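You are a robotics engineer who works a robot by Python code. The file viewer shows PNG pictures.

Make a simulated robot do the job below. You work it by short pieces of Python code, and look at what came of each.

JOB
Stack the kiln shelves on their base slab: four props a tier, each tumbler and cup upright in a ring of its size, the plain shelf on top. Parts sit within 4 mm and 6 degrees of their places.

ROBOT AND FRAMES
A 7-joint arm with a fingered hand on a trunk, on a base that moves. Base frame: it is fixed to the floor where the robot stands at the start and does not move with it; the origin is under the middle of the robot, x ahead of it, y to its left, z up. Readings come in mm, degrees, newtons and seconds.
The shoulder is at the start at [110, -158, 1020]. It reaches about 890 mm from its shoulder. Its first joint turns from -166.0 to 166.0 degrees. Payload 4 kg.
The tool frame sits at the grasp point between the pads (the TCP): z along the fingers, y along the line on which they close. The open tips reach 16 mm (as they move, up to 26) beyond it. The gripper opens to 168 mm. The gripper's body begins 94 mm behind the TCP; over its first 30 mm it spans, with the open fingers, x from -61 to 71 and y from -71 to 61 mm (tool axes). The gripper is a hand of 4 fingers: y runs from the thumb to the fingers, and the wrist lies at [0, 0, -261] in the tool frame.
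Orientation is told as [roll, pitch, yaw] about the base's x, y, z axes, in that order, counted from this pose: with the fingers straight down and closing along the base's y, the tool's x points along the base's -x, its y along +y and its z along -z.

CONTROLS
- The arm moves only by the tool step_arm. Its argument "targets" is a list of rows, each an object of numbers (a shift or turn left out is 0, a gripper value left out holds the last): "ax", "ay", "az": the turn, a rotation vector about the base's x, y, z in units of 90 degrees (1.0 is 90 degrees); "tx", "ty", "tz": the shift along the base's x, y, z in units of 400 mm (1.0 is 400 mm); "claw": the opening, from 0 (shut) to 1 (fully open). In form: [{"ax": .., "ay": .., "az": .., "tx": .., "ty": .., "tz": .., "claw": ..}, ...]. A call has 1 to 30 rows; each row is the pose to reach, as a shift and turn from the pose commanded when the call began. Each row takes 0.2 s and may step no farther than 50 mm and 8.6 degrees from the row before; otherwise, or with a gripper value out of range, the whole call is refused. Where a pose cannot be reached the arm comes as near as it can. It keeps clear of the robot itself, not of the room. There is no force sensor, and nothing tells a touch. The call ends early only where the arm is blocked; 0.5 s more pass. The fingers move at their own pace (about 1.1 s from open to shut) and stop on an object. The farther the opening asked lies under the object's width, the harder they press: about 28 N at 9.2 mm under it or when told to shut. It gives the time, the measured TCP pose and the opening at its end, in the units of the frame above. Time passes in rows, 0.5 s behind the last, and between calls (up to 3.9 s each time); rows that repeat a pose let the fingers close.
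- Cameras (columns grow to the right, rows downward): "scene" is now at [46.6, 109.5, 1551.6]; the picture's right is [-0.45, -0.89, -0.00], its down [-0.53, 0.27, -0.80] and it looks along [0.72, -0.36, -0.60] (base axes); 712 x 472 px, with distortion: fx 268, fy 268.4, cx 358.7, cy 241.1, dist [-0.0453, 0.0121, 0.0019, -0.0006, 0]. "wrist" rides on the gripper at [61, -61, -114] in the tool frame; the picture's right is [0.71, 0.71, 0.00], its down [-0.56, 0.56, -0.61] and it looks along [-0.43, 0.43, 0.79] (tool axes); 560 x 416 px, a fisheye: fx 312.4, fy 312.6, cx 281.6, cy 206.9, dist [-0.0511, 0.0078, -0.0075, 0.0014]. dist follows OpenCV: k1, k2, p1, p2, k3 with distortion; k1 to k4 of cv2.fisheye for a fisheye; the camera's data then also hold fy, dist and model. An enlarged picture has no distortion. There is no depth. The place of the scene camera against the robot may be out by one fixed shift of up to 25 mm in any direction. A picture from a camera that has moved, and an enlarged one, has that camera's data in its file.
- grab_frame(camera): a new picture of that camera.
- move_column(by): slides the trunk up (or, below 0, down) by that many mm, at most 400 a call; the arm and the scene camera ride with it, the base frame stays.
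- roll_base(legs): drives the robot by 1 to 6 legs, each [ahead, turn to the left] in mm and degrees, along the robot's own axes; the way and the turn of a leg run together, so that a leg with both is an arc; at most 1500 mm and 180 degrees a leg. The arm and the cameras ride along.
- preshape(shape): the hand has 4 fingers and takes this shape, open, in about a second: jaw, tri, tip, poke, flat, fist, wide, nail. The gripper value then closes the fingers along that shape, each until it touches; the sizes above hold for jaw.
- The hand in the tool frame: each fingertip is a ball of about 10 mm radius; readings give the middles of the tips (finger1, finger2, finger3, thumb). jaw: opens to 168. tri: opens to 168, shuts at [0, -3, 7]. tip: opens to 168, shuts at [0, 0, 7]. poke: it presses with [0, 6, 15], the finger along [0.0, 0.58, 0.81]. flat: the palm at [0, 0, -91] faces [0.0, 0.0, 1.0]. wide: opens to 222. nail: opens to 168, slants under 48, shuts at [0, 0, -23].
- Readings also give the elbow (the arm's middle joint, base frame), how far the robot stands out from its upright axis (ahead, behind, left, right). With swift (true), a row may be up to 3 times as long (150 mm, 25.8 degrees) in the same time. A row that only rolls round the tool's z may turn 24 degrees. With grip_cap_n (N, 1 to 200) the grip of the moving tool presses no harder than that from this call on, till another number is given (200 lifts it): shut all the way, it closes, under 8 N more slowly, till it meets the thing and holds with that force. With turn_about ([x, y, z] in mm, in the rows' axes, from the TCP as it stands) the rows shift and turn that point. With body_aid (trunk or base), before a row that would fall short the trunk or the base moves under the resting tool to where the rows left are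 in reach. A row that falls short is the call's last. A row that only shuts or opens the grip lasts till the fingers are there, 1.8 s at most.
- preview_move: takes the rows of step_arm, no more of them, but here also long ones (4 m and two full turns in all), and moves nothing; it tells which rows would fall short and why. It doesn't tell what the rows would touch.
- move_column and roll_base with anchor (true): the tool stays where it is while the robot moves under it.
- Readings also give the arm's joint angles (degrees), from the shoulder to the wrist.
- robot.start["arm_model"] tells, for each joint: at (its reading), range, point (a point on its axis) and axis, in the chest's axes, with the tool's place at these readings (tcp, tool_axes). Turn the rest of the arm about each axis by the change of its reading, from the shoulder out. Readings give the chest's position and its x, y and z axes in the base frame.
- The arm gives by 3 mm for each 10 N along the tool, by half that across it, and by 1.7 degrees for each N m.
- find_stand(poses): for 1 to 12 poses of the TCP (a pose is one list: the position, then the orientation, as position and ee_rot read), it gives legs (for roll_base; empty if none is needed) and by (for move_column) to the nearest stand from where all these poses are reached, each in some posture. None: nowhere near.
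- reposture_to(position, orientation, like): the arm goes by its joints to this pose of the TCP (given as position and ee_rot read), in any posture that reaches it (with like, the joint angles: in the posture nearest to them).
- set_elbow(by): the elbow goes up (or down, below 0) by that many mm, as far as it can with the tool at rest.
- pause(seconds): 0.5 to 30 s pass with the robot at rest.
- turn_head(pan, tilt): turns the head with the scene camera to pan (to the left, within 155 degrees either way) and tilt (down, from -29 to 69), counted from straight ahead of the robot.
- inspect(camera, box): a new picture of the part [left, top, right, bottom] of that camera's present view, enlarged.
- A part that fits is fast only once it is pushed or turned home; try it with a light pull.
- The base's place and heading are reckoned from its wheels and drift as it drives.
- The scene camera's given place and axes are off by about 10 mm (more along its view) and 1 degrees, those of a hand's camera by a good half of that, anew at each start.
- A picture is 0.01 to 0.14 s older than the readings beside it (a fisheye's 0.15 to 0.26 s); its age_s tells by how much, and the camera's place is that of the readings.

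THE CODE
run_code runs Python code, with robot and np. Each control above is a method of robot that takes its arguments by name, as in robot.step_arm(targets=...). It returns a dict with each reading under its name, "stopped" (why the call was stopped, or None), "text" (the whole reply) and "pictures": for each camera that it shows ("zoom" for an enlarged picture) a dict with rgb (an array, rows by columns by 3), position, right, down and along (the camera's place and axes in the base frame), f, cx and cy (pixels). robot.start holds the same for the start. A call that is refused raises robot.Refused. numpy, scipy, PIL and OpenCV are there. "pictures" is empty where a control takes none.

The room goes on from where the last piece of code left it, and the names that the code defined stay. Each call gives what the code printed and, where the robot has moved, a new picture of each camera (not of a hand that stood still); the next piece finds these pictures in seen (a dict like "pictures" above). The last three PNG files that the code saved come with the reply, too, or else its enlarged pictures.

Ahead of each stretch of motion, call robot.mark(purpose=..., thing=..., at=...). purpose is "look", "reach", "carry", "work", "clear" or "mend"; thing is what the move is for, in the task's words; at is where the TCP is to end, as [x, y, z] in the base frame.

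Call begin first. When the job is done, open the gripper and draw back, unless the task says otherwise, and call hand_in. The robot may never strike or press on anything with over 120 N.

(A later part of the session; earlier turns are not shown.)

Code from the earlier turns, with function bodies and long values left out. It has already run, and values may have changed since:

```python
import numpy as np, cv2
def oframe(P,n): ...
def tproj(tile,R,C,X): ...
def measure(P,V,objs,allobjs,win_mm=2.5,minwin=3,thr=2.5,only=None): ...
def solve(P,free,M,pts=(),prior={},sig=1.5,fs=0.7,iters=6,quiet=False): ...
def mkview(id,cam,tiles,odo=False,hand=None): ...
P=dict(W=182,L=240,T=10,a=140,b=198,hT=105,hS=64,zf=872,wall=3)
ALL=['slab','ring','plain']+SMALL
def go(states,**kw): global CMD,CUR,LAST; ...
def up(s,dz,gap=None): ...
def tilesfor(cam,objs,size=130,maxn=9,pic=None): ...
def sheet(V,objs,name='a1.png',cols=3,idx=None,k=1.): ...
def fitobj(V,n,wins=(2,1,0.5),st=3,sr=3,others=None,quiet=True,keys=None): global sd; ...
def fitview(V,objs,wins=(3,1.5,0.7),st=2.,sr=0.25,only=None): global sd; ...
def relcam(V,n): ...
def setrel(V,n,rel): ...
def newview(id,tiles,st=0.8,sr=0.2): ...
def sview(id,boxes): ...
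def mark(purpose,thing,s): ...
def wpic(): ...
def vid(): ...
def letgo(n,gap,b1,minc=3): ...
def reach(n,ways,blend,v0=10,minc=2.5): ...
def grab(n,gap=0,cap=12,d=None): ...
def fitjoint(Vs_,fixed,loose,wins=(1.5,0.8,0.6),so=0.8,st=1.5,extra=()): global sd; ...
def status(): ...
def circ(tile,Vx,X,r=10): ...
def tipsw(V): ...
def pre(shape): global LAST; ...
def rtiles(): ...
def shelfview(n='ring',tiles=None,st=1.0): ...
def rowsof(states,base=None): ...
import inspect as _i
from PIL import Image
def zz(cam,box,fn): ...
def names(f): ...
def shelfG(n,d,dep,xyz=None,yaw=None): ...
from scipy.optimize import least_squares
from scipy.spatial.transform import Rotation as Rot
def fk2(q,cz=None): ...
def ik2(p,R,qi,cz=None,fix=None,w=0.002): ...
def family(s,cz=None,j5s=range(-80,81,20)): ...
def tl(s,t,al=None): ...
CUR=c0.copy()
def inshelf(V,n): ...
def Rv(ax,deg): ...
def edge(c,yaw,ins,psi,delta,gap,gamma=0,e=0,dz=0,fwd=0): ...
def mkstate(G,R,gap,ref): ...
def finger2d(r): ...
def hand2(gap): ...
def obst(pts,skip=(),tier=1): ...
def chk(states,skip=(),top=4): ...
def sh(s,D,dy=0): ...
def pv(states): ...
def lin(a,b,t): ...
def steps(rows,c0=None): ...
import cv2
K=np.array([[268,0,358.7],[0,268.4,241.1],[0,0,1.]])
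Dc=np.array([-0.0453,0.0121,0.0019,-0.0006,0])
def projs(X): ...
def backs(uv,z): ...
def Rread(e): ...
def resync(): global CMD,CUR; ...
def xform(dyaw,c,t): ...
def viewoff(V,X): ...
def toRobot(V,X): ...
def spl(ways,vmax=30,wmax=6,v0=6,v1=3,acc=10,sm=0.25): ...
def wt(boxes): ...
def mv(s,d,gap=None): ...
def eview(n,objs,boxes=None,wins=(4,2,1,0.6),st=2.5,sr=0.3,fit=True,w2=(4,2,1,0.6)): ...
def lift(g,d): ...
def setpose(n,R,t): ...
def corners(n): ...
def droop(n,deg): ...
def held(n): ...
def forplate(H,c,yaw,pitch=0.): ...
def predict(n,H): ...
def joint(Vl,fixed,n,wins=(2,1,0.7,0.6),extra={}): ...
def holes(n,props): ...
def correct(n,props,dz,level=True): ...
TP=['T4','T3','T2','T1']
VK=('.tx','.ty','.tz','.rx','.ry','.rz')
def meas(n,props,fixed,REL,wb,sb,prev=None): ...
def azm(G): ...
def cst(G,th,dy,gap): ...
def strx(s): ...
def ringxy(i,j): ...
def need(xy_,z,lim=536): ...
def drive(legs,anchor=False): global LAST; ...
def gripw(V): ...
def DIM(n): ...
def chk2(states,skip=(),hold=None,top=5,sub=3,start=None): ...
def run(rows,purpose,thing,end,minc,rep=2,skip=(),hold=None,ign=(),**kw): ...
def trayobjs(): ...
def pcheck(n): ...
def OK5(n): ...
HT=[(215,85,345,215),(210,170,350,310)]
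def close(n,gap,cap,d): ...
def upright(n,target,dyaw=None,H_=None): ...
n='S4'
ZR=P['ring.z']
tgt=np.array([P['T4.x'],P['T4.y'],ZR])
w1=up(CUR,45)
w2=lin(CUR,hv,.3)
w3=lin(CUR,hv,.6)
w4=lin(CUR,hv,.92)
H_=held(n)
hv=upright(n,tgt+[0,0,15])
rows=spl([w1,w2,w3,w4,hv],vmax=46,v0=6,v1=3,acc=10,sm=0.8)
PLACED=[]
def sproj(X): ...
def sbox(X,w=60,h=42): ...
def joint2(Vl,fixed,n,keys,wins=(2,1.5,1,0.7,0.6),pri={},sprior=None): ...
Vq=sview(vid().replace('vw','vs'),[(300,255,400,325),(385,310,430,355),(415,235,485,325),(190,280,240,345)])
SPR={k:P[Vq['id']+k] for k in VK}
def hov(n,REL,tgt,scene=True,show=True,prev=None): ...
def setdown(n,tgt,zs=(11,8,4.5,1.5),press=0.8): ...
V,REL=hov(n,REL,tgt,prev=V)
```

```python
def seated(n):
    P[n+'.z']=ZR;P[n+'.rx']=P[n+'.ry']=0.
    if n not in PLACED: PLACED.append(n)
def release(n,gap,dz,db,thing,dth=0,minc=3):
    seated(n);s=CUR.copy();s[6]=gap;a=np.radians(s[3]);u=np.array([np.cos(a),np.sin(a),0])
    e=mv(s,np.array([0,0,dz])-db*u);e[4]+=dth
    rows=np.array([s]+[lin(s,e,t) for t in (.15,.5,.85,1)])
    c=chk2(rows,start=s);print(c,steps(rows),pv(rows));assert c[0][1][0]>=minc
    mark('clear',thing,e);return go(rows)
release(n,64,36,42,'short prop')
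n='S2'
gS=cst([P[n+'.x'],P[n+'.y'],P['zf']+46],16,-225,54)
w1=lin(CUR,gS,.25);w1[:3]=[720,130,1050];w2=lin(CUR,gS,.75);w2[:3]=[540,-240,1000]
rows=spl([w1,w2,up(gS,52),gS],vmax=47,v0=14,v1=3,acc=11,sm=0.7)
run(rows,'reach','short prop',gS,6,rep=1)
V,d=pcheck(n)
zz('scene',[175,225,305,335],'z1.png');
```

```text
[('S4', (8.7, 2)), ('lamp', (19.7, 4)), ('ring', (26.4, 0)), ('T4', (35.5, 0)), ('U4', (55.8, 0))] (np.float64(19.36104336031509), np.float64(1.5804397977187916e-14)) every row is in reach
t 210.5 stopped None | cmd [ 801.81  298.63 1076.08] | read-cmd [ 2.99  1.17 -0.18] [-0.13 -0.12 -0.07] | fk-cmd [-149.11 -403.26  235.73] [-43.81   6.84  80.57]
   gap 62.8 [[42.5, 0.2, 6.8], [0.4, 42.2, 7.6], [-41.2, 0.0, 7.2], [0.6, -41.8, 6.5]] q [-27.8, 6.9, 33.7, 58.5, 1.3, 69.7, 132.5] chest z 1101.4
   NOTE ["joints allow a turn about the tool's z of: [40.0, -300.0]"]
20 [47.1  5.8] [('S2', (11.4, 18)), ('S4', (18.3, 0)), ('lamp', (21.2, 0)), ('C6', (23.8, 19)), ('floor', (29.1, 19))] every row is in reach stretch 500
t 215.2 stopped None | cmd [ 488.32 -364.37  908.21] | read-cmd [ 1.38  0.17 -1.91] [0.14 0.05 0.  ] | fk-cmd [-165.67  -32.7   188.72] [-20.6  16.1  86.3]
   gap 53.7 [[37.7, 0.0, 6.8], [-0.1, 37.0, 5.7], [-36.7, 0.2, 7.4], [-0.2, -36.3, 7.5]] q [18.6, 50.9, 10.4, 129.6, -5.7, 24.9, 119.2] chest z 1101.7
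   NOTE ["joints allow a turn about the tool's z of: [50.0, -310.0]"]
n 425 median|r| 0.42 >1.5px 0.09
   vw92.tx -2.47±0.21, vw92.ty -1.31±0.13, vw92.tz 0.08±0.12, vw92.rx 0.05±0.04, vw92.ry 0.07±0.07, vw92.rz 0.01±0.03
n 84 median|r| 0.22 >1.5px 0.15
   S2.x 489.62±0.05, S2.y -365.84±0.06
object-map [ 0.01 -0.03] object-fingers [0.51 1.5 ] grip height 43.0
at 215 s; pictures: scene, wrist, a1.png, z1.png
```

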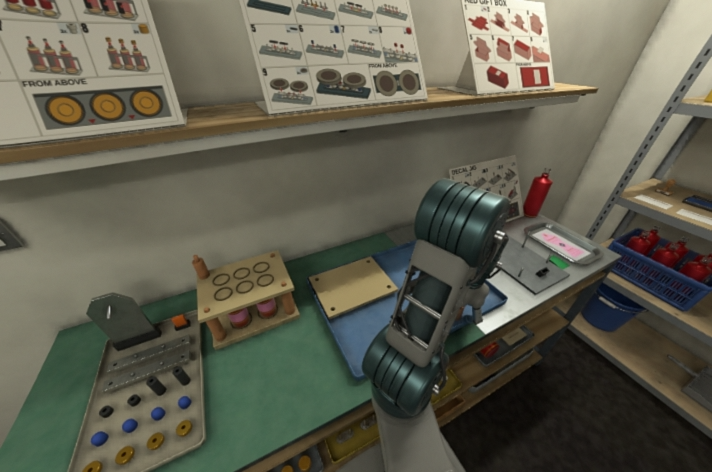

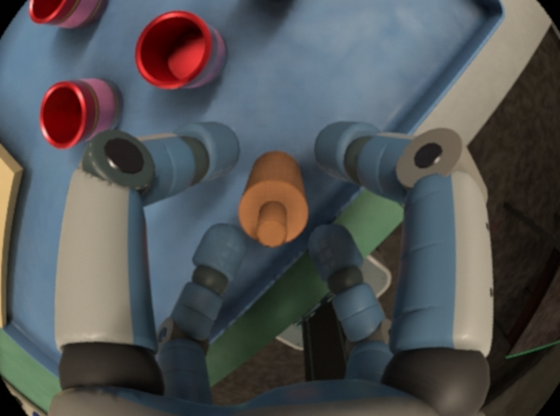

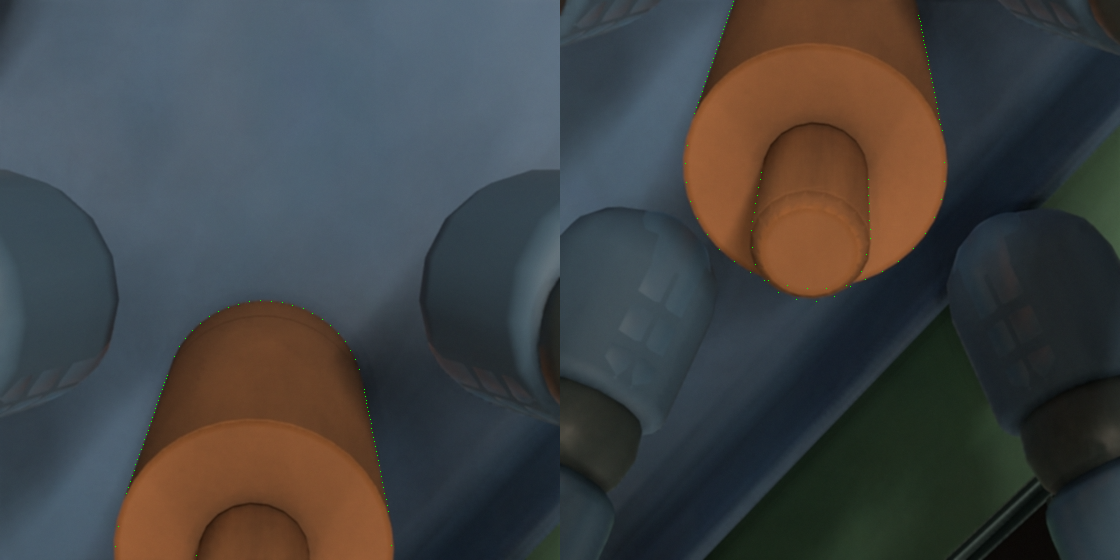

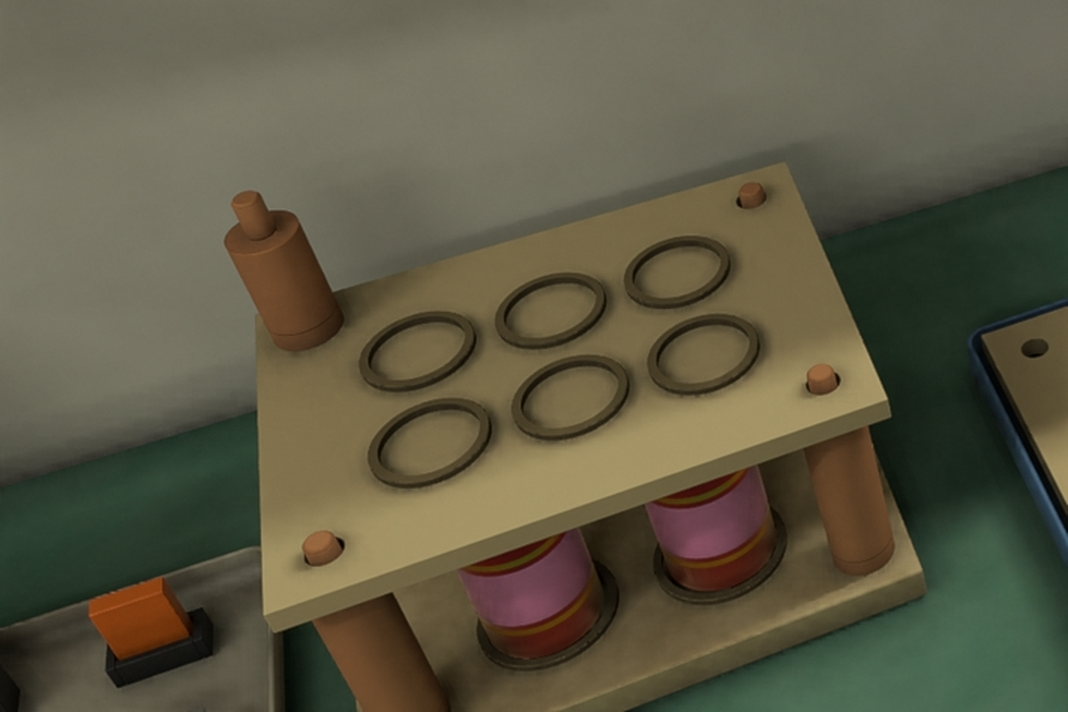

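```python
def survey(loose=(),show=False):
    global SPR
    bs=[sbox([P['ring.x']+x,P['ring.y']+y,1005],64,46) for x in(55,-55) for y in(85,0,-85)]+[(195,300,305,355)]
    Vs=sview(vid().replace('vw','vs'),bs)
    for k in VK: P[Vs['id']+k]=SPR[k]
    fitview(Vs,['ring','slab','T1','T2'],wins=(2,1,0.7),st=1.5,sr=0.15)
    for m in loose:
        o=np.array([P[m+'.x'],P[m+'.y']]);fitobj(Vs,m,wins=(2.5,1.2,0.7),keys=[m+'.x',m+'.y']);print('   ',m,'moved',(np.array([P[m+'.x'],P[m+'.y']])-o).round(2))
    if show: sheet(Vs,['ring']+TP+PLACED,'a3.png',cols=3)
    return Vs
Vs=survey(['S4','T3'],True)
V,REL=close(n,0,12,d)
def onfloor(V,n):
    P[n+'.z']=P['zf']+0.2;fitobj(V,n,wins=(2,1,0.6),keys=[n+k for k in('.x','.y','.rx','.ry')]);return relcam(V,n)
REL=onfloor(V,n)
tgt=np.array([P['T3.x'],P['T3.y'],ZR])
H_=held(n);hv=upright(n,tgt+[0,0,15])
w1=up(CUR,62);w2=lin(CUR,hv,.4);w2[:3]=[620,-190,1020];w3=lin(CUR,hv,.9);w3[:3]=hv[:3]+[-35,-50,8]
rows=spl([w1,w2,w3,hv],vmax=46,v0=6,v1=3,acc=10,sm=0.7)
run(rows,'carry','short prop',up(hv,-15),5,hold=(n,H_),ign=('~floor',))
V,REL=hov(n,REL,tgt)
```

```text
n 1263 median|r| 0.39 >1.5px 0.05
   vs93.tx -1.43±0.36, vs93.ty -0.42±0.68, vs93.tz 0.80±0.43, vs93.rx -0.04±0.03, vs93.ry 0.02±0.03, vs93.rz 0.01±0.04
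n 72 median|r| 0.12 >1.5px 0.0
   S4.x 843.31±0.26, S4.y 316.10±0.09
    S4 moved [0.73 0.64]
n 16 median|r| 0.23 >1.5px 0.0
   T3.x 853.39±0.44, T3.y 110.90±0.23
    T3 moved [ 0.43 -0.03]
t 216.9 stopped None | cmd [ 488.72 -363.17  908.21] | read-cmd [ 0.18  0.37 -0.61] [0.14 0.05 0.  ] | fk-cmd [-166.03  -33.08  189.24] [-20.45  16.17  86.18]
   gap 24.8 [[22.4, -0.2, 7.0], [0.1, 24.9, 6.5], [-22.5, 0.1, 6.0], [0.1, -19.5, 5.7]] q [18.5, 50.9, 10.2, 129.6, -5.6, 25.1, 119.4] chest z 1101.7
   NOTE ["joints allow a turn about the tool's z of: [50.0, -310.0]"]
n 382 median|r| 0.4 >1.5px 0.05
   vw94.tx -1.52±0.24, vw94.ty -1.86±0.12, vw94.tz -0.06±0.24, vw94.rx 0.12±0.04, vw94.ry -0.01±0.09, vw94.rz 0.11±0.03
n 36 median|r| 0.62 >1.5px 0.28
   S2.x 488.93±0.50, S2.y -366.26±0.51, S2.z 857.28±0.69, S2.rx -0.08±0.37, S2.ry -2.55±0.44
grip point - object [ 1.   0.7 42.2]
n 37 median|r| 0.75 >1.5px 0.24
   S2.x 488.65±0.51, S2.y -365.30±0.49, S2.rx 0.17±0.42, S2.ry -2.94±0.46
19 [44.5  4.5] [('~T3', (8.5, 17)), ('~ring', (15.0, 18)), ('lamp', (26.4, 15)), ('C6', (34.2, 0)), ('floor', (35.3, 0))] every row is in reach stretch 517
t 221.3 stopped None | cmd [ 852.99  114.47 1055.3 ] | read-cmd [ 0.31  2.43 -2.  ] [ 0.03 -0.13 -0.09] | fk-cmd [-238.74 -343.21  243.71] [-31.41  17.68  82.52]
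   gap 24.6 [[22.5, -0.2, 5.9], [0.1, 24.9, 6.5], [-20.8, -0.3, 6.2], [0.1, -19.5, 5.7]] q [-15.0, 8.8, 37.7, 55.8, 7.2, 72.1, 127.5] chest z 1101.7
   NOTE ["joints allow a turn about the tool's z of: [40.0, -300.0]"]
n 287 median|r| 0.55 >1.5px 0.06
   vw95.tx -0.06±0.24, vw95.ty 0.16±0.39, vw95.tz -0.66±0.29, vw95.rx -0.24±0.07, vw95.ry 0.34±0.07, vw95.rz -0.15±0.04
n 37 median|r| 1.09 >1.5px 0.32
   S2.x 853.76±0.81, S2.y 113.16±0.46, S2.rx 0.54±0.41, S2.ry -1.36±0.67
n 1143 median|r| 0.28 >1.5px 0.05
{'S2.x': 854.98, 'S2.y': 112.14, 'S2.z': 1002.81, 'S2.rx': -0.32, 'S2.ry': -1.91} edge pts [38, 24]
offset from target [ 1.59  1.24 14.96] tilt -0.3 -1.9
at 221 s; pictures: scene, wrist, a2.png
```

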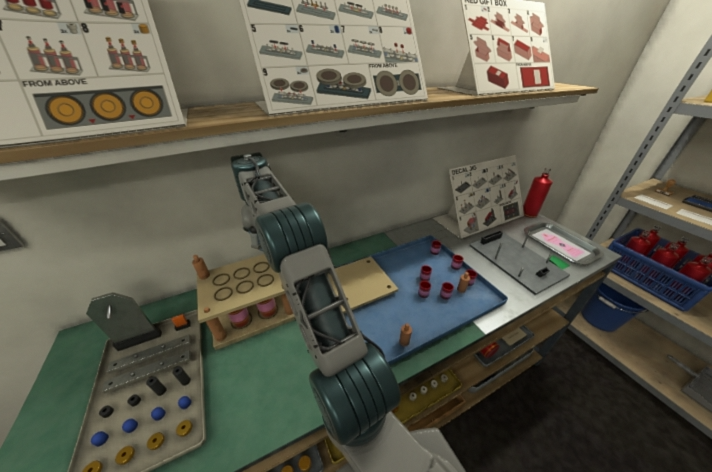

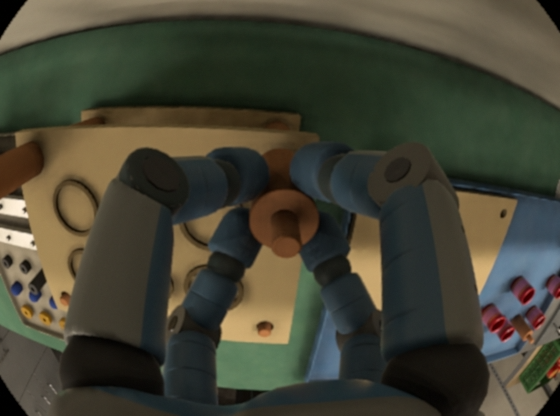

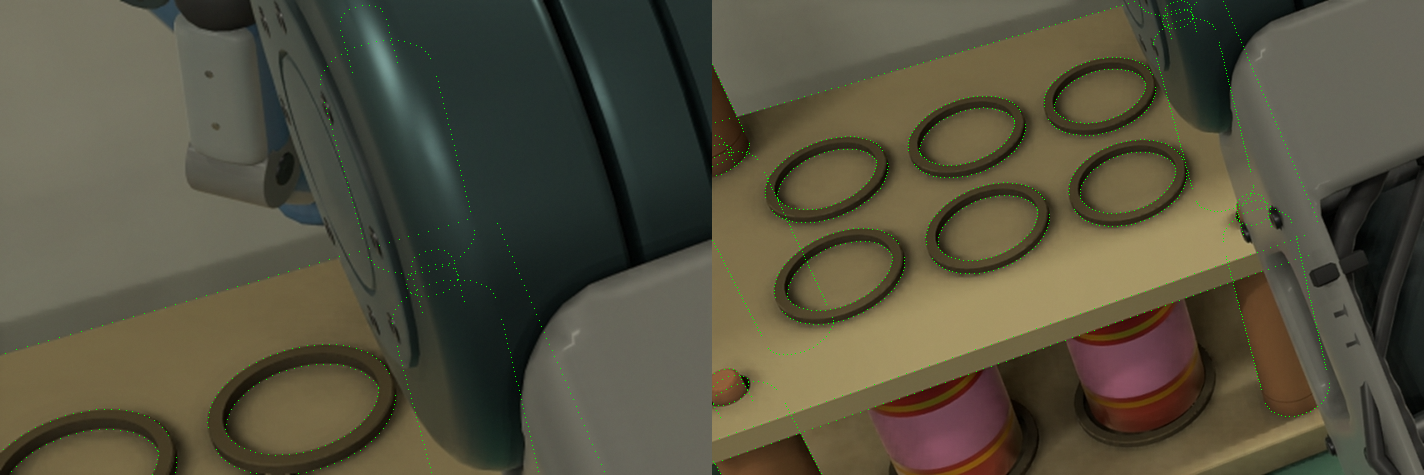

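```python
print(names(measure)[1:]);m=measure(P,V,[n],ALL,win_mm=1.);print(type(m[0]),m[0].keys() if isinstance(m[0],dict) else len(m[0]))
t0=V['tiles'][0];print(type(t0),t0.keys() if isinstance(t0,dict) else '')
joint2([V],['ring','T1','T2','T3','T4']+PLACED,n,OK5(n),pri={n+'.z':(P[n+'.z'],1.0)})
print((oframe(P,n)[1]-tgt).round(2))
sheet(V,[n,'ring','T3','T2'],'a1.png',cols=2,idx=[0,1],k=1.5)
```

```text
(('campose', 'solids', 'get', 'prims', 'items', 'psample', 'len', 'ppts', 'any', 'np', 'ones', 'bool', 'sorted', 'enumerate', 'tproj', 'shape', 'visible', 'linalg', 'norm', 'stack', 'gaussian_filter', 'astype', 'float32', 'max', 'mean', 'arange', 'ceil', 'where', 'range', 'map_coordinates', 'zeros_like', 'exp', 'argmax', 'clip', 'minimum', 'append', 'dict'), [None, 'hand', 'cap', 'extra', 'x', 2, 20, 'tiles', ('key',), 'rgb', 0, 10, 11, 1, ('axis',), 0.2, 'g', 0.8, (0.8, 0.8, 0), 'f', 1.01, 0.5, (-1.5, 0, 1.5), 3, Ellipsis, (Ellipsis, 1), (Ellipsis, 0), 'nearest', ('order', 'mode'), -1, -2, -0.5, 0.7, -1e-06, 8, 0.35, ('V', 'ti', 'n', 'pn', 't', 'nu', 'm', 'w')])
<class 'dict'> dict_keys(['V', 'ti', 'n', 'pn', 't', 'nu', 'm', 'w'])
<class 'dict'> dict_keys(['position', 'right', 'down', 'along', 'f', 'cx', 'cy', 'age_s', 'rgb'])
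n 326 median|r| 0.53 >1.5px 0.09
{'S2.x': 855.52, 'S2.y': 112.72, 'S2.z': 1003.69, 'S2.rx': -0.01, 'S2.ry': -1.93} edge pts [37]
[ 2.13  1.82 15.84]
at 221 s; pictures: a1.png
```

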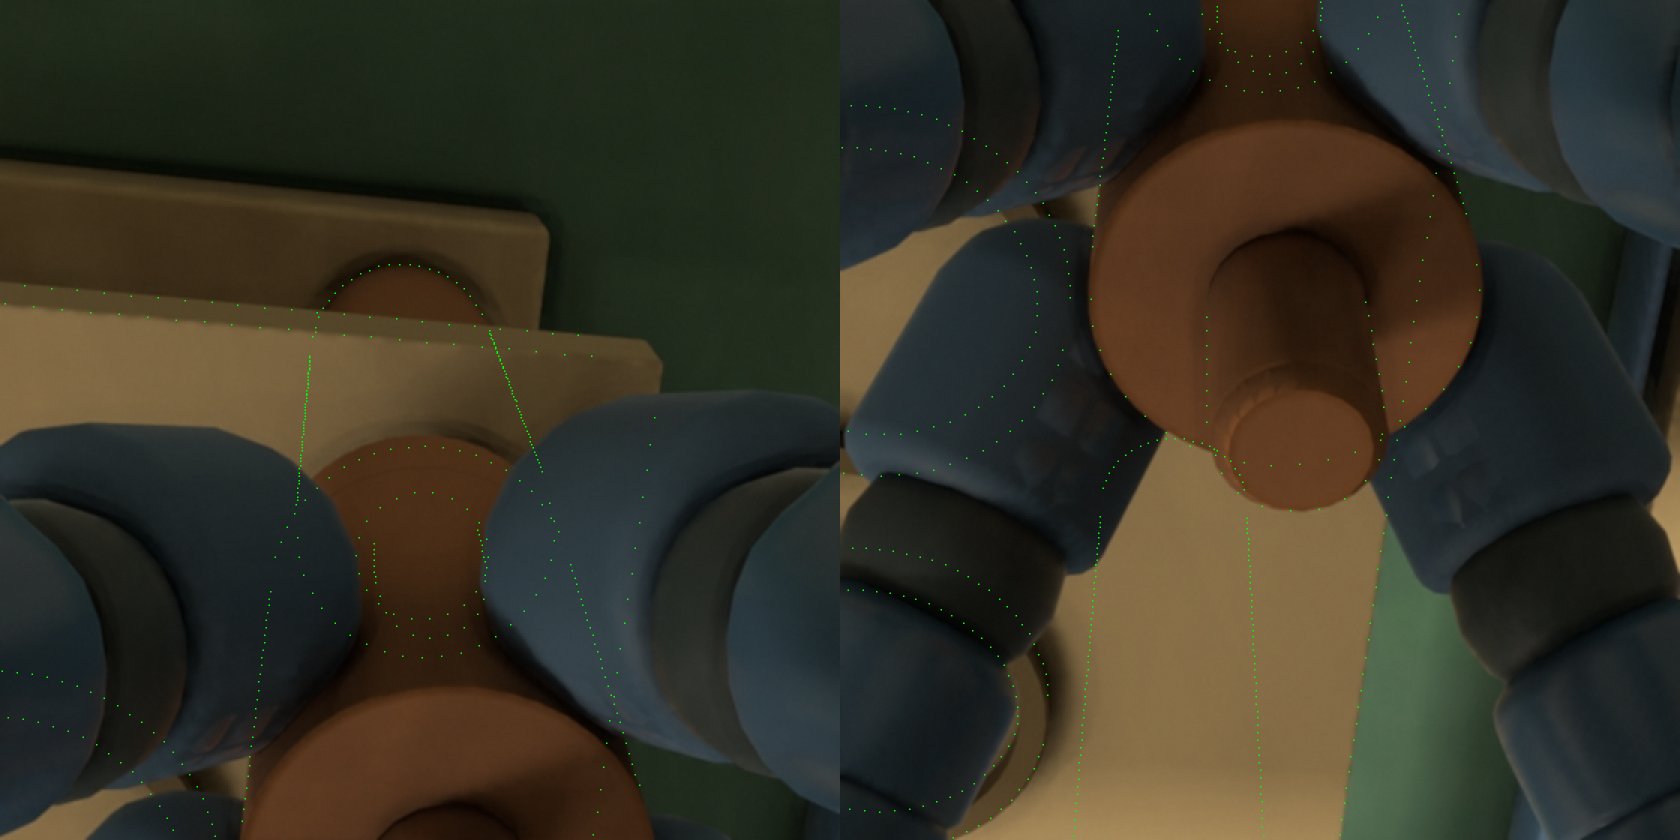

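```python
from scipy.ndimage import map_coordinates,gaussian_filter
print({k:round(P[k],2) for k in ('bev.b','bev.c','pin.r','pin.h','hS','cup.h','cup.r')})
def tcam(V,ti):
    Ra,Ca,_,_=viewoff(V,None);t=V['tiles'][ti];Rt=np.array([t['right'],t['down'],t['along']])
    return Rt@np.array(V['R']).T@Ra,Ca,t
def tpx(cam,X):
    R,C,t=cam;d=(X-C)@R.T;return np.c_[t['cx']+t['f']*d[:,0]/d[:,2],t['cy']+t['f']*d[:,1]/d[:,2]]
def heldfit(V,n,z0,sz=0.7,tiles=(0,1),wins=(14,6,3,2.5),show=False):
    rr,hh=DIM(n);keys=OK5(n);cams=[tcam(V,ti) for ti in tiles]
    ims=[gaussian_filter(c[2]['rgb'].astype(np.float32),(1,1,0)) for c in cams]
    red=[(i[...,0]-i[...,1])/(i.sum(2)+12) for i in ims];blu=[(i[...,2]-i[...,0])/(i.sum(2)+12) for i in ims]
    def pose_(v):
        Q=dict(P);Q.update(zip(keys,v));return oframe(Q,n)
    v=np.array([P[k] for k in keys],float)
    for w in wins:
        R,t=pose_(v);c=R.T@(cams[0][1]-t);a0=np.arctan2(c[1],c[0]);obs=[]
        if n[0]=='S': F=[(rr,0.6,np.arange(-50,51,2.5),1),(rr,hh-0.6,np.arange(95,266,3.),0),(6,hh+19-1.5,np.arange(140,221,5.),0)]
        else: F=[(rr,0.4,np.arange(-50,51,2.5),1),(rr,hh-0.4,np.arange(95,266,2.5),0)]
        for r_,z_,angs,bot in F:
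            a=a0+np.radians(angs);X=np.c_[r_*np.cos(a),r_*np.sin(a),np.full(len(a),z_)];X2=np.c_[r_*np.cos(a+.01),r_*np.sin(a+.01),np.full(len(a),z_)]
            for ci,cam in enumerate(cams):
                u=tpx(cam,X@R.T+t);tn=tpx(cam,X2@R.T+t)-u;nu=np.c_[tn[:,1],-tn[:,0]];nu/=np.linalg.norm(nu,axis=1)[:,None]
                nu*=np.sign(((u-tpx(cam,np.array([[0,0,z_]])@R.T+t))*nu).sum(1))[:,None]
                ss=np.arange(-w-4,w+4.01,.5)
                for j in range(len(u)):
                    if not(20<u[j,0]<cam[2]['rgb'].shape[1]-20 and 20<u[j,1]<cam[2]['rgb'].shape[0]-20): continue
                    pts=u[j]+ss[:,None]*nu[j];pr=map_coordinates(red[ci],pts.T[::-1],order=1);pb=map_coordinates(blu[ci],pts.T[::-1],order=1)
                    g=pr[:-4]-pr[4:];k=np.argmax(g[6:-6])+6
                    if g[k]<0.04 or k in(6,len(g)-7) or pr[k-4]<0.15: continue
                    if bot and pb[min(k+8,len(pb)-1)]>0 and pb[min(k+8,len(pb)-1)]<9 and not ONTRAY[0]: continue
                    dd=0.5*(g[k-1]-g[k+1])/(g[k-1]-2*g[k]+g[k+1]);s_=ss[k+2]+0.5*dd
                    obs.append((ci,X[j],u[j]+s_*nu[j],nu[j],bot))
        def f(v):
            R,t=pose_(v);e=np.zeros(len(obs))
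            for ci,cam in enumerate(cams):
                ix=[i for i,o in enumerate(obs) if o[0]==ci]
                if ix: e[ix]=((tpx(cam,np.array([obs[i][1] for i in ix])@R.T+t)-np.array([obs[i][2] for i in ix]))*np.array([obs[i][3] for i in ix])).sum(1)
            return np.r_[e,3*(v[2]-z0)/sz]
        r=least_squares(f,v,loss='soft_l1' if w>5 else 'cauchy',f_scale=0.7);v=r.x
    P.update(zip(keys,map(float,v)));b=np.array([o[4] for o in obs])==1
    print('heldfit',np.round(v,2),'n top/bottom',(~b).sum(),b.sum(),'res',np.round(np.median(np.abs(r.fun[:-1][~b])),2),np.round(np.median(np.abs(r.fun[:-1][b])),2) if b.any() else None)
    if show:
        out=[]
        for ci,cam in enumerate(cams):
            im=cam[2]['rgb'].copy();R,t=pose_(v)
            for o in obs:
                if o[0]==ci: q=tpx(cam,o[1][None]@R.T+t)[0];cv2.circle(im,(int(round(q[0])),int(round(q[1]))),1,(0,255,0),-1)
            out.append(cv2.resize(im,(700,700)))
        Image.fromarray(np.hstack(out)).save('a1.png')
ONTRAY=[False]
for z0,sz in((1003,0.7),(1003,5)):
    heldfit(V,n,z0,sz,show=True);print((oframe(P,n)[1]-tgt).round(2))
print(gripw(V)-oframe(P,n)[1])
```

```text
{'bev.b': 0.05, 'bev.c': 0.58, 'pin.r': 6.0, 'pin.h': 19.08, 'hS': 60.38, 'cup.h': 45.72, 'cup.r': 19.17}
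heldfit [ 858.65  114.97 1004.61    0.78   -3.15] n top/bottom 50 25 res 0.32 0.19
[ 5.25  4.07 16.76]
heldfit [ 858.64  114.96 1004.6     0.77   -3.15] n top/bottom 50 25 res 0.32 0.21
[ 5.25  4.06 16.75]
[-1.89  1.   41.04]
at 221 s; pictures: a1.png
```

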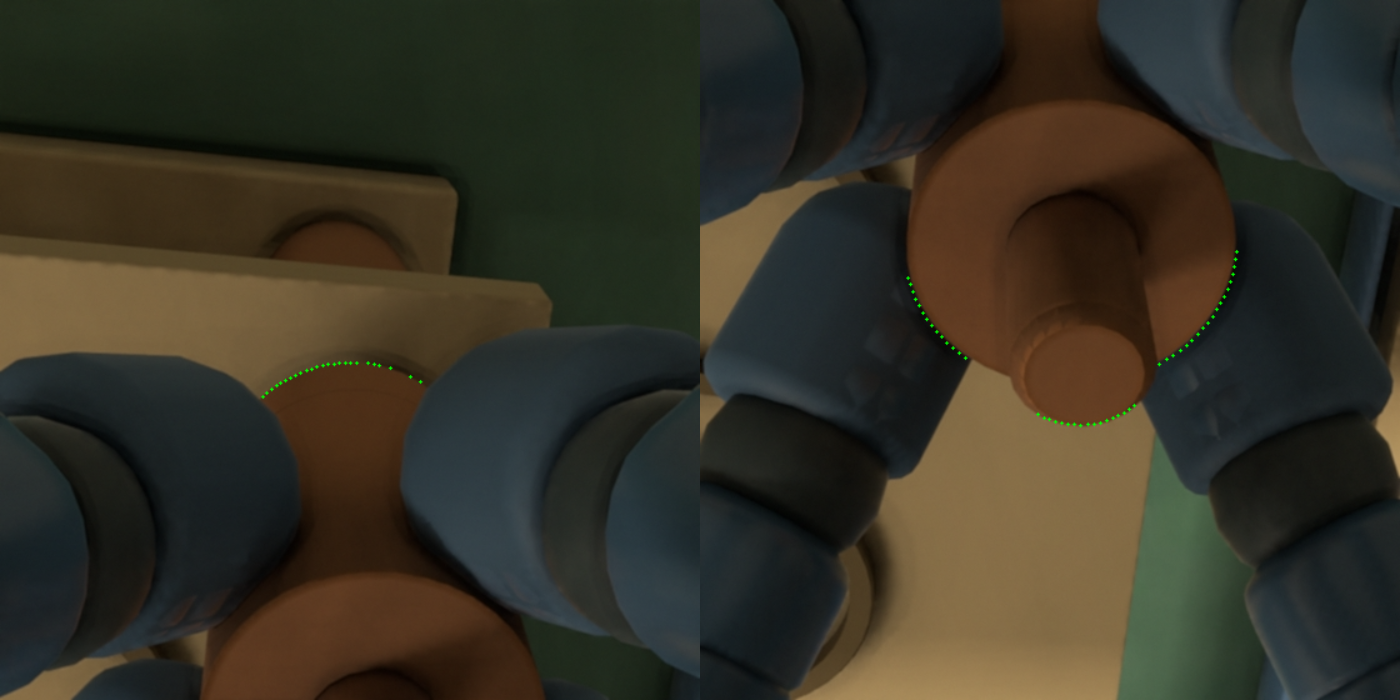

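```python
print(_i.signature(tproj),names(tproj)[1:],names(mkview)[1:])
X=np.array([[853.4,110.9,988.],[858,115,1060]])
cam=tcam(V,0);print(tpx(cam,X))
try: print(tproj(P,V,0,X))
except Exception as e: print(e)
t=V['tiles'][0];print(np.array(V['R']).round(3),np.array([t['right'],t['down'],t['along']]).round(3),V['C'],t['position'],sep='\n');print(viewoff(V,None)[0].round(3))
w=wpic();print(np.array([w['right'],w['down'],w['along']]).round(3))
```

```text
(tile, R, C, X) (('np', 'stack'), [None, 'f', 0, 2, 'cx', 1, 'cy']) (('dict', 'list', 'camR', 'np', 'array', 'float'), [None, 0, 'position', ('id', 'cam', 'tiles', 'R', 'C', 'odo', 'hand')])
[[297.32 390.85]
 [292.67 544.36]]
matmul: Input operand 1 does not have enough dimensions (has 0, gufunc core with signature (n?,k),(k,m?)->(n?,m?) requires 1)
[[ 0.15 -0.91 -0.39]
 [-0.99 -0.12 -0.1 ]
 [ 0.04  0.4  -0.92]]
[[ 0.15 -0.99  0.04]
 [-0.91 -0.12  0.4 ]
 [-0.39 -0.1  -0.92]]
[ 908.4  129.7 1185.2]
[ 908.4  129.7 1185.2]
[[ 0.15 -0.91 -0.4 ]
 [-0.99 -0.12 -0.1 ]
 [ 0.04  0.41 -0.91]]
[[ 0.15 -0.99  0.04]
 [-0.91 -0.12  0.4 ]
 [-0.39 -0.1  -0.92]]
at 221 s; pictures: none, as the robot has not moved
```

```python
def tcam(V,ti):
    Ra,Ca,_,_=viewoff(V,None);t=V['tiles'][ti];Rt=np.array([t['right'],t['down'],t['along']])
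    return Rt@np.array(V['R'])@Ra.T,Ca,t
def toRobot(V,X):
    Ra,Ca,Rb,Cb=viewoff(V,None);M=Rb@Ra.T
    return M@(np.array(X)-Ca)+Cb,np.degrees(Rot.from_matrix(M).as_rotvec())
Ra,Ca,_,_=viewoff(V,None)
print(tpx(tcam(V,0),X),tproj(V['tiles'][0],Ra,Ca,X))
P[n+'.x'],P[n+'.y'],P[n+'.z'],P[n+'.rx'],P[n+'.ry']=855.5,112.7,1003.5,0,-2
for z0,sz in((1003,0.7),(1003,5)):
    heldfit(V,n,z0,sz,show=True);print((oframe(P,n)[1]-tgt).round(2))
print(gripw(V)-oframe(P,n)[1])
```

```text
[[286.17 378.07]
 [281.98 531.75]] [[286.22 378.09]
 [282.03 531.78]]
heldfit [ 857.11  113.07 1005.22    0.17   -2.65] n top/bottom 50 25 res 0.33 0.21
[ 3.72  2.17 17.37]
heldfit [ 857.11  113.07 1005.22    0.17   -2.65] n top/bottom 50 25 res 0.32 0.21
[ 3.72  2.17 17.37]
[-0.36  2.89 40.42]
at 221 s; pictures: a1.png
```

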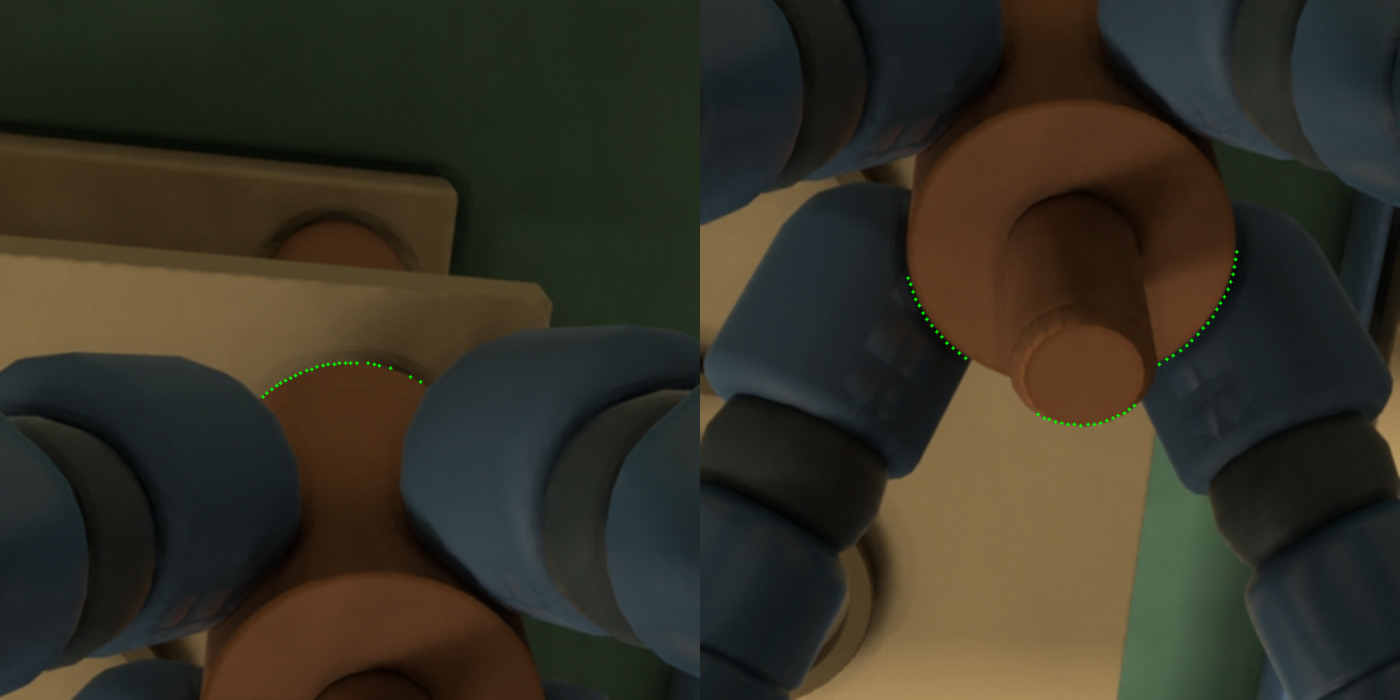

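```python
def heldfit(V,n,z0,tiles=(0,1),wins=(14,6,3,2.5),show=False,tray=False):
    rr,hh=DIM(n);keys=[n+k for k in('.x','.y','.rx','.ry')];cams=[tcam(V,ti) for ti in tiles];P[n+'.z']=float(z0)
    ims=[gaussian_filter(c[2]['rgb'].astype(np.float32),(1,1,0)) for c in cams]
    red=[(i[...,0]-i[...,1])/(i.sum(2)+12) for i in ims];blu=[(i[...,2]-i[...,0])/(i.sum(2)+12) for i in ims]
    def pose_(v):
        Q=dict(P);Q.update(zip(keys,v[:4]));return oframe(Q,n)
    v=np.array([P[k] for k in keys]+[0.],float)
    for w in wins:
        R,t=pose_(v);c=R.T@(cams[0][1]-t);a0=np.arctan2(c[1],c[0]);obs=[]
        if n[0]=='S': F=[(rr,0.4,np.arange(-50,51,2.5),1),(rr,hh-0.6,np.arange(95,266,3.),0),(6,hh+19-1.5,np.arange(140,221,5.),0)]
        else: F=[(rr,0.4,np.arange(-50,51,2.5),1),(rr,hh-0.4,np.arange(95,266,2.5),0)]
        for r_,z_,angs,bot in F:
            a=a0+np.radians(angs);X=np.c_[r_*np.cos(a),r_*np.sin(a),np.full(len(a),z_)];X2=np.c_[r_*np.cos(a+.01),r_*np.sin(a+.01),np.full(len(a),z_)]
            for ci,cam in enumerate(cams):
                u=tpx(cam,X@R.T+t);tn=tpx(cam,X2@R.T+t)-u;nu=np.c_[tn[:,1],-tn[:,0]];nu/=np.linalg.norm(nu,axis=1)[:,None]
                nu*=np.sign(((u-tpx(cam,np.array([[0,0,z_]])@R.T+t))*nu).sum(1))[:,None]
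                ss=np.arange(-w-4,w+4.01,.5)
                for j in range(len(u)):
                    if not(20<u[j,0]<cam[2]['rgb'].shape[1]-20 and 20<u[j,1]<cam[2]['rgb'].shape[0]-20): continue
                    pts=u[j]+ss[:,None]*nu[j];pr=map_coordinates(red[ci],pts.T[::-1],order=1);pb=map_coordinates(blu[ci],pts.T[::-1],order=1)
                    g=pr[:-4]-pr[4:];k=np.argmax(g[6:-6])+6
                    if g[k]<0.025 or k in(6,len(g)-7) or pr[k-4]<0.15: continue
                    if bot and (abs(angs[j])>24 if tray else pb[min(k+8,len(pb)-1)]>0): continue
                    dd=0.5*(g[k-1]-g[k+1])/(g[k-1]-2*g[k]+g[k+1]);s_=ss[k+2]+0.5*dd
                    obs.append((ci,X[j],u[j]+s_*nu[j],nu[j],bot))
        b=np.array([o[4] for o in obs])==1
        def f(v):
            R,t=pose_(v);e=np.zeros(len(obs))
            for ci,cam in enumerate(cams):
                ix=[i for i,o in enumerate(obs) if o[0]==ci]
                if ix: e[ix]=((tpx(cam,np.array([obs[i][1] for i in ix])@R.T+t)-np.array([obs[i][2] for i in ix]))*np.array([obs[i][3] for i in ix])).sum(1)
            return np.r_[e+v[4]*(~b),v[4]*.3,v[2]*.02,v[3]*.02]
        r=least_squares(f,v,loss='soft_l1' if w>5 else 'cauchy',f_scale=0.7);v=r.x
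    P.update(zip(keys,map(float,v[:4])));e=np.abs(r.fun[:-3])
    print('heldfit',np.round(v,2),'z',round(z0,1),'n top/bottom',(~b).sum(),b.sum(),'res',np.round(np.median(e[~b]),2),np.round(np.median(e[b]),2) if b.any() else None)
    if show:
        out=[]
        for ci,cam in enumerate(cams):
            im=cam[2]['rgb'].copy();R,t=pose_(v)
            for o in obs:
                if o[0]==ci: q=tpx(cam,o[1][None]@R.T+t)[0];cv2.circle(im,(int(round(q[0])),int(round(q[1]))),1,(0,255,0),-1)
            out.append(cv2.resize(im,(600,600)))
        Image.fromarray(np.hstack(out)).save('a1.png')
    return b.sum()>=6 and (~b).sum()>=15
def hov(n,REL,tgt,prev=None,show=True):
    fixed=['ring','T1','T2','T3','T4']+PLACED
    V=newview(vid(),wt(HT)+tilesfor('wrist',['ring']+PLACED,130,6,pic=wpic()),st=1.5,sr=0.2)
    if prev is not None:
        for k in VK: P[V['id']+k]=P[prev['id']+k]
    setrel(V,n,REL);fitview(V,fixed,wins=(4,2,1,0.6),st=2,sr=0.2);setrel(V,n,REL)
    ok=heldfit(V,n,P[n+'.z'],show=show)
    R,t=oframe(P,n);print('offset from target',(t-tgt).round(2),'tilt',round(P[n+'.rx'],1),round(P[n+'.ry'],1),'ok',ok)
    return V,relcam(V,n)
heldfit(V,n,gripw(V)[2]-43.3);print((oframe(P,n)[1]-tgt).round(2));REL=relcam(V,n)
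def lower(n,tgt,h,zs=None):
    s=upright(n,tgt,0.);z=P[n+'.z']-tgt[2]
    print('change',(up(s,z)-CUR).round(2)[:6])
    return go([up(s,(z+h)/2),up(s,h),up(s,h),up(s,h)])
lower(n,tgt,10)
V,REL=hov(n,REL,tgt,prev=V)
```

```text
heldfit [856.52 112.79   0.43  -3.53   1.34] z 1002.3 n top/bottom 34 32 res 0.31 0.4
[ 3.13  1.89 14.49]
change [-0.28 -1.54  0.01 -2.22 -3.51  0.05]
t 222.6 stopped None | cmd [ 853.12  112.98 1050.91] | read-cmd [ 0.18  0.82 -1.81] [-0.22  0.07 -0.19] | fk-cmd [-244.85 -348.31  252.31] [-24.59  16.95  83.17]
   gap 24.6 [[22.5, -0.2, 5.9], [0.1, 24.9, 6.5], [-20.8, -0.3, 6.2], [0.1, -19.5, 5.7]] q [-14.1, 7.1, 43.6, 45.8, 13.5, 79.7, 122.0] chest z 1101.7
   NOTE ["joints allow a turn about the tool's z of: [70.0, -290.0]"]
n 314 median|r| 0.6 >1.5px 0.06
   vw97.tx -0.96±0.21, vw97.ty -0.55±0.37, vw97.tz 0.94±0.29, vw97.rx 0.01±0.07, vw97.ry 0.09±0.07, vw97.rz -0.07±0.04
heldfit [853.18 109.28   0.03  -0.25   0.96] z 998.1 n top/bottom 13 32 res 0.12 0.42
offset from target [-0.21 -1.62 10.22] tilt 0.0 -0.2 ok False
at 223 s; pictures: scene, wrist, a1.png
```

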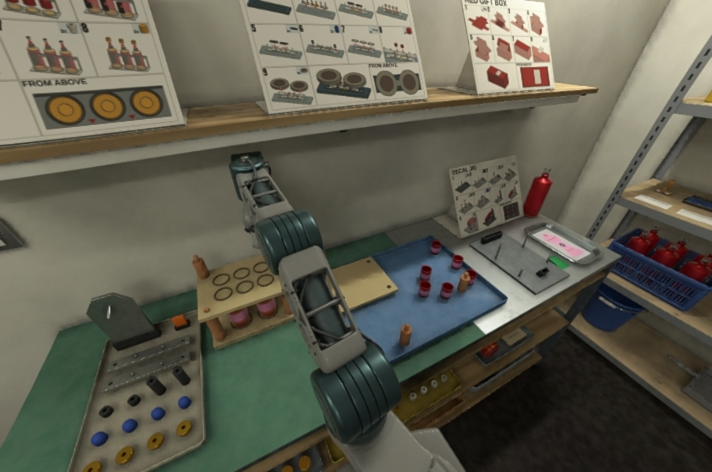

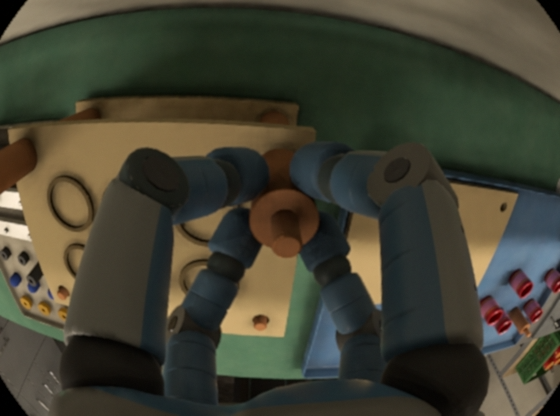

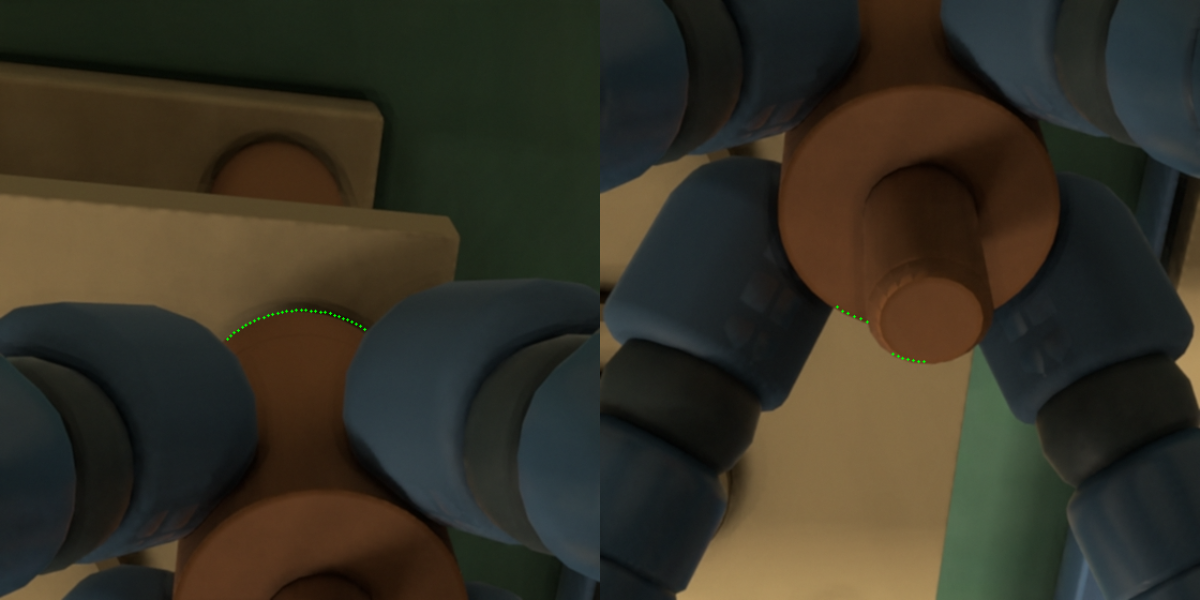

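```python
def heldfit(V,n,z0,tiles=(0,1),wins=(14,6,3.5,3),show=False,tray=False):
    rr,hh=DIM(n);keys=[n+k for k in('.x','.y','.rx','.ry')];cams=[tcam(V,ti) for ti in tiles];P[n+'.z']=float(z0)
    ims=[gaussian_filter(c[2]['rgb'].astype(np.float32),(1,1,0)) for c in cams]
    def pose_(v):
        Q=dict(P);Q.update(zip(keys,v[:4]));return oframe(Q,n)
    v=np.array([P[k] for k in keys]+[0.],float)
    for w in wins:
        R,t=pose_(v);c=R.T@(cams[0][1]-t);a0=np.arctan2(c[1],c[0]);obs=[]
        if n[0]=='S': F=[(rr,0.4,np.arange(-50,51,2.5),1),(rr,hh-0.6,np.arange(95,266,3.),0),(6,hh+19-1.5,np.arange(140,221,5.),0)]
        else: F=[(rr,0.4,np.arange(-50,51,2.5),1),(rr,hh-0.4,np.arange(95,266,2.5),0)]
        for r_,z_,angs,bot in F:
            a=a0+np.radians(angs);X=np.c_[r_*np.cos(a),r_*np.sin(a),np.full(len(a),z_)];X2=np.c_[r_*np.cos(a+.01),r_*np.sin(a+.01),np.full(len(a),z_)]
            for ci,cam in enumerate(cams):
                u=tpx(cam,X@R.T+t);tn=tpx(cam,X2@R.T+t)-u;nu=np.c_[tn[:,1],-tn[:,0]];nu/=np.linalg.norm(nu,axis=1)[:,None]
                nu*=np.sign(((u-tpx(cam,np.array([[0,0,z_]])@R.T+t))*nu).sum(1))[:,None]
                ss=np.arange(-w-4,w+4.01,.5)
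                for j in range(len(u)):
                    if not(20<u[j,0]<cam[2]['rgb'].shape[1]-20 and 20<u[j,1]<cam[2]['rgb'].shape[0]-20): continue
                    pts=(u[j]+ss[:,None]*nu[j]).T[::-1];c_=np.stack([map_coordinates(ims[ci][...,k],pts,order=1) for k in range(3)],1)
                    pr=(c_[:,0]-c_[:,1])/(c_.sum(1)+12);pb=(c_[:,2]-c_[:,0])/(c_.sum(1)+12)
                    g=np.linalg.norm(c_[:-4]-c_[4:],axis=1);idx=np.arange(6,len(g)-6)
                    okk=(pr[idx-5]>0.15)&(pr[np.minimum(idx+9,len(pr)-1)]<pr[idx-5]-0.07)&(g[idx]>=g[idx-1])&(g[idx]>=g[idx+1])&(g[idx]>4)
                    if not okk.any(): continue
                    k=idx[okk][np.argmax(g[idx][okk])]
                    if bot and (abs(angs[j])>24 if tray else pb[min(k+9,len(pb)-1)]>0): continue
                    dd=0.5*(g[k-1]-g[k+1])/min(g[k-1]-2*g[k]+g[k+1],-1e-6);s_=ss[k+2]+0.5*dd
                    obs.append((ci,X[j],u[j]+s_*nu[j],nu[j],bot))
        b=np.array([o[4] for o in obs])==1
        def f(v):
            R,t=pose_(v);e=np.zeros(len(obs))
            for ci,cam in enumerate(cams):
                ix=[i for i,o in enumerate(obs) if o[0]==ci]
                if ix: e[ix]=((tpx(cam,np.array([obs[i][1] for i in ix])@R.T+t)-np.array([obs[i][2] for i in ix]))*np.array([obs[i][3] for i in ix])).sum(1)
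            return np.r_[e+v[4]*(~b),v[4]*.3,v[2]*.02,v[3]*.02]
        r=least_squares(f,v,loss='soft_l1' if w>5 else 'cauchy',f_scale=0.7);v=r.x
    P.update(zip(keys,map(float,v[:4])));e=np.abs(r.fun[:-3])
    print('heldfit',np.round(v,2),'z',round(z0,1),'n top/bottom',(~b).sum(),b.sum(),'res',np.round(np.median(e[~b]),2),np.round(np.median(e[b]),2) if b.any() else None)
    if show:
        out=[]
        for ci,cam in enumerate(cams):
            im=cam[2]['rgb'].copy();R,t=pose_(v)
            for o in obs:
                if o[0]==ci: q=tpx(cam,o[1][None]@R.T+t)[0];cv2.circle(im,(int(round(q[0])),int(round(q[1]))),1,(0,255,0),-1)
            out.append(cv2.resize(im,(600,600)))
        Image.fromarray(np.hstack(out)).save('a1.png')
    return b.sum()>=6 and (~b).sum()>=15
ok=heldfit(V,n,P[n+'.z']);e=oframe(P,n)[1]-tgt;print(e.round(2),ok);REL=relcam(V,n)
assert ok and np.linalg.norm(e[:2])<2.6
setdown(n,tgt+np.r_[0.25*e[:2],0],zs=(9,6.5,3.5,1))
V,REL=hov(n,REL,tgt,prev=V)
```

```text
heldfit [852.92 109.76   0.44  -0.1    0.88] z 998.1 n top/bottom 56 24 res 0.13 0.1
[-0.48 -1.15 10.22] True
change [ 0.44  1.21 -0.03 -2.31 -0.07  0.04]
t 224.4 stopped None | cmd [ 853.57  114.24 1039.87] | read-cmd [ 1.43  0.56 -0.57] [-0.22  0.04 -0.15] | fk-cmd [-236.39 -346.92  256.69] [-23.5   16.28  83.66]
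   gap 24.6 [[22.5, -0.2, 5.9], [0.1, 24.9, 6.5], [-20.8, -0.3, 6.2], [0.1, -19.5, 5.7]] q [-14.7, 7.3, 44.4, 46.3, 14.7, 78.6, 121.2] chest z 1101.7
   NOTE ["joints allow a turn about the tool's z of: [70.0, -290.0]"]
n 309 median|r| 0.57 >1.5px 0.06
   vw98.tx -0.92±0.20, vw98.ty -0.10±0.36, vw98.tz -0.79±0.28, vw98.rx 0.03±0.07, vw98.ry 0.01±0.07, vw98.rz 0.04±0.04
heldfit [853.71 111.25   0.13   0.13   0.88] z 987.9 n top/bottom 56 17 res 0.14 0.17
offset from target [0.31 0.35 0.08] tilt 0.1 0.1 ok True
at 224 s; pictures: scene, wrist, a1.png
```

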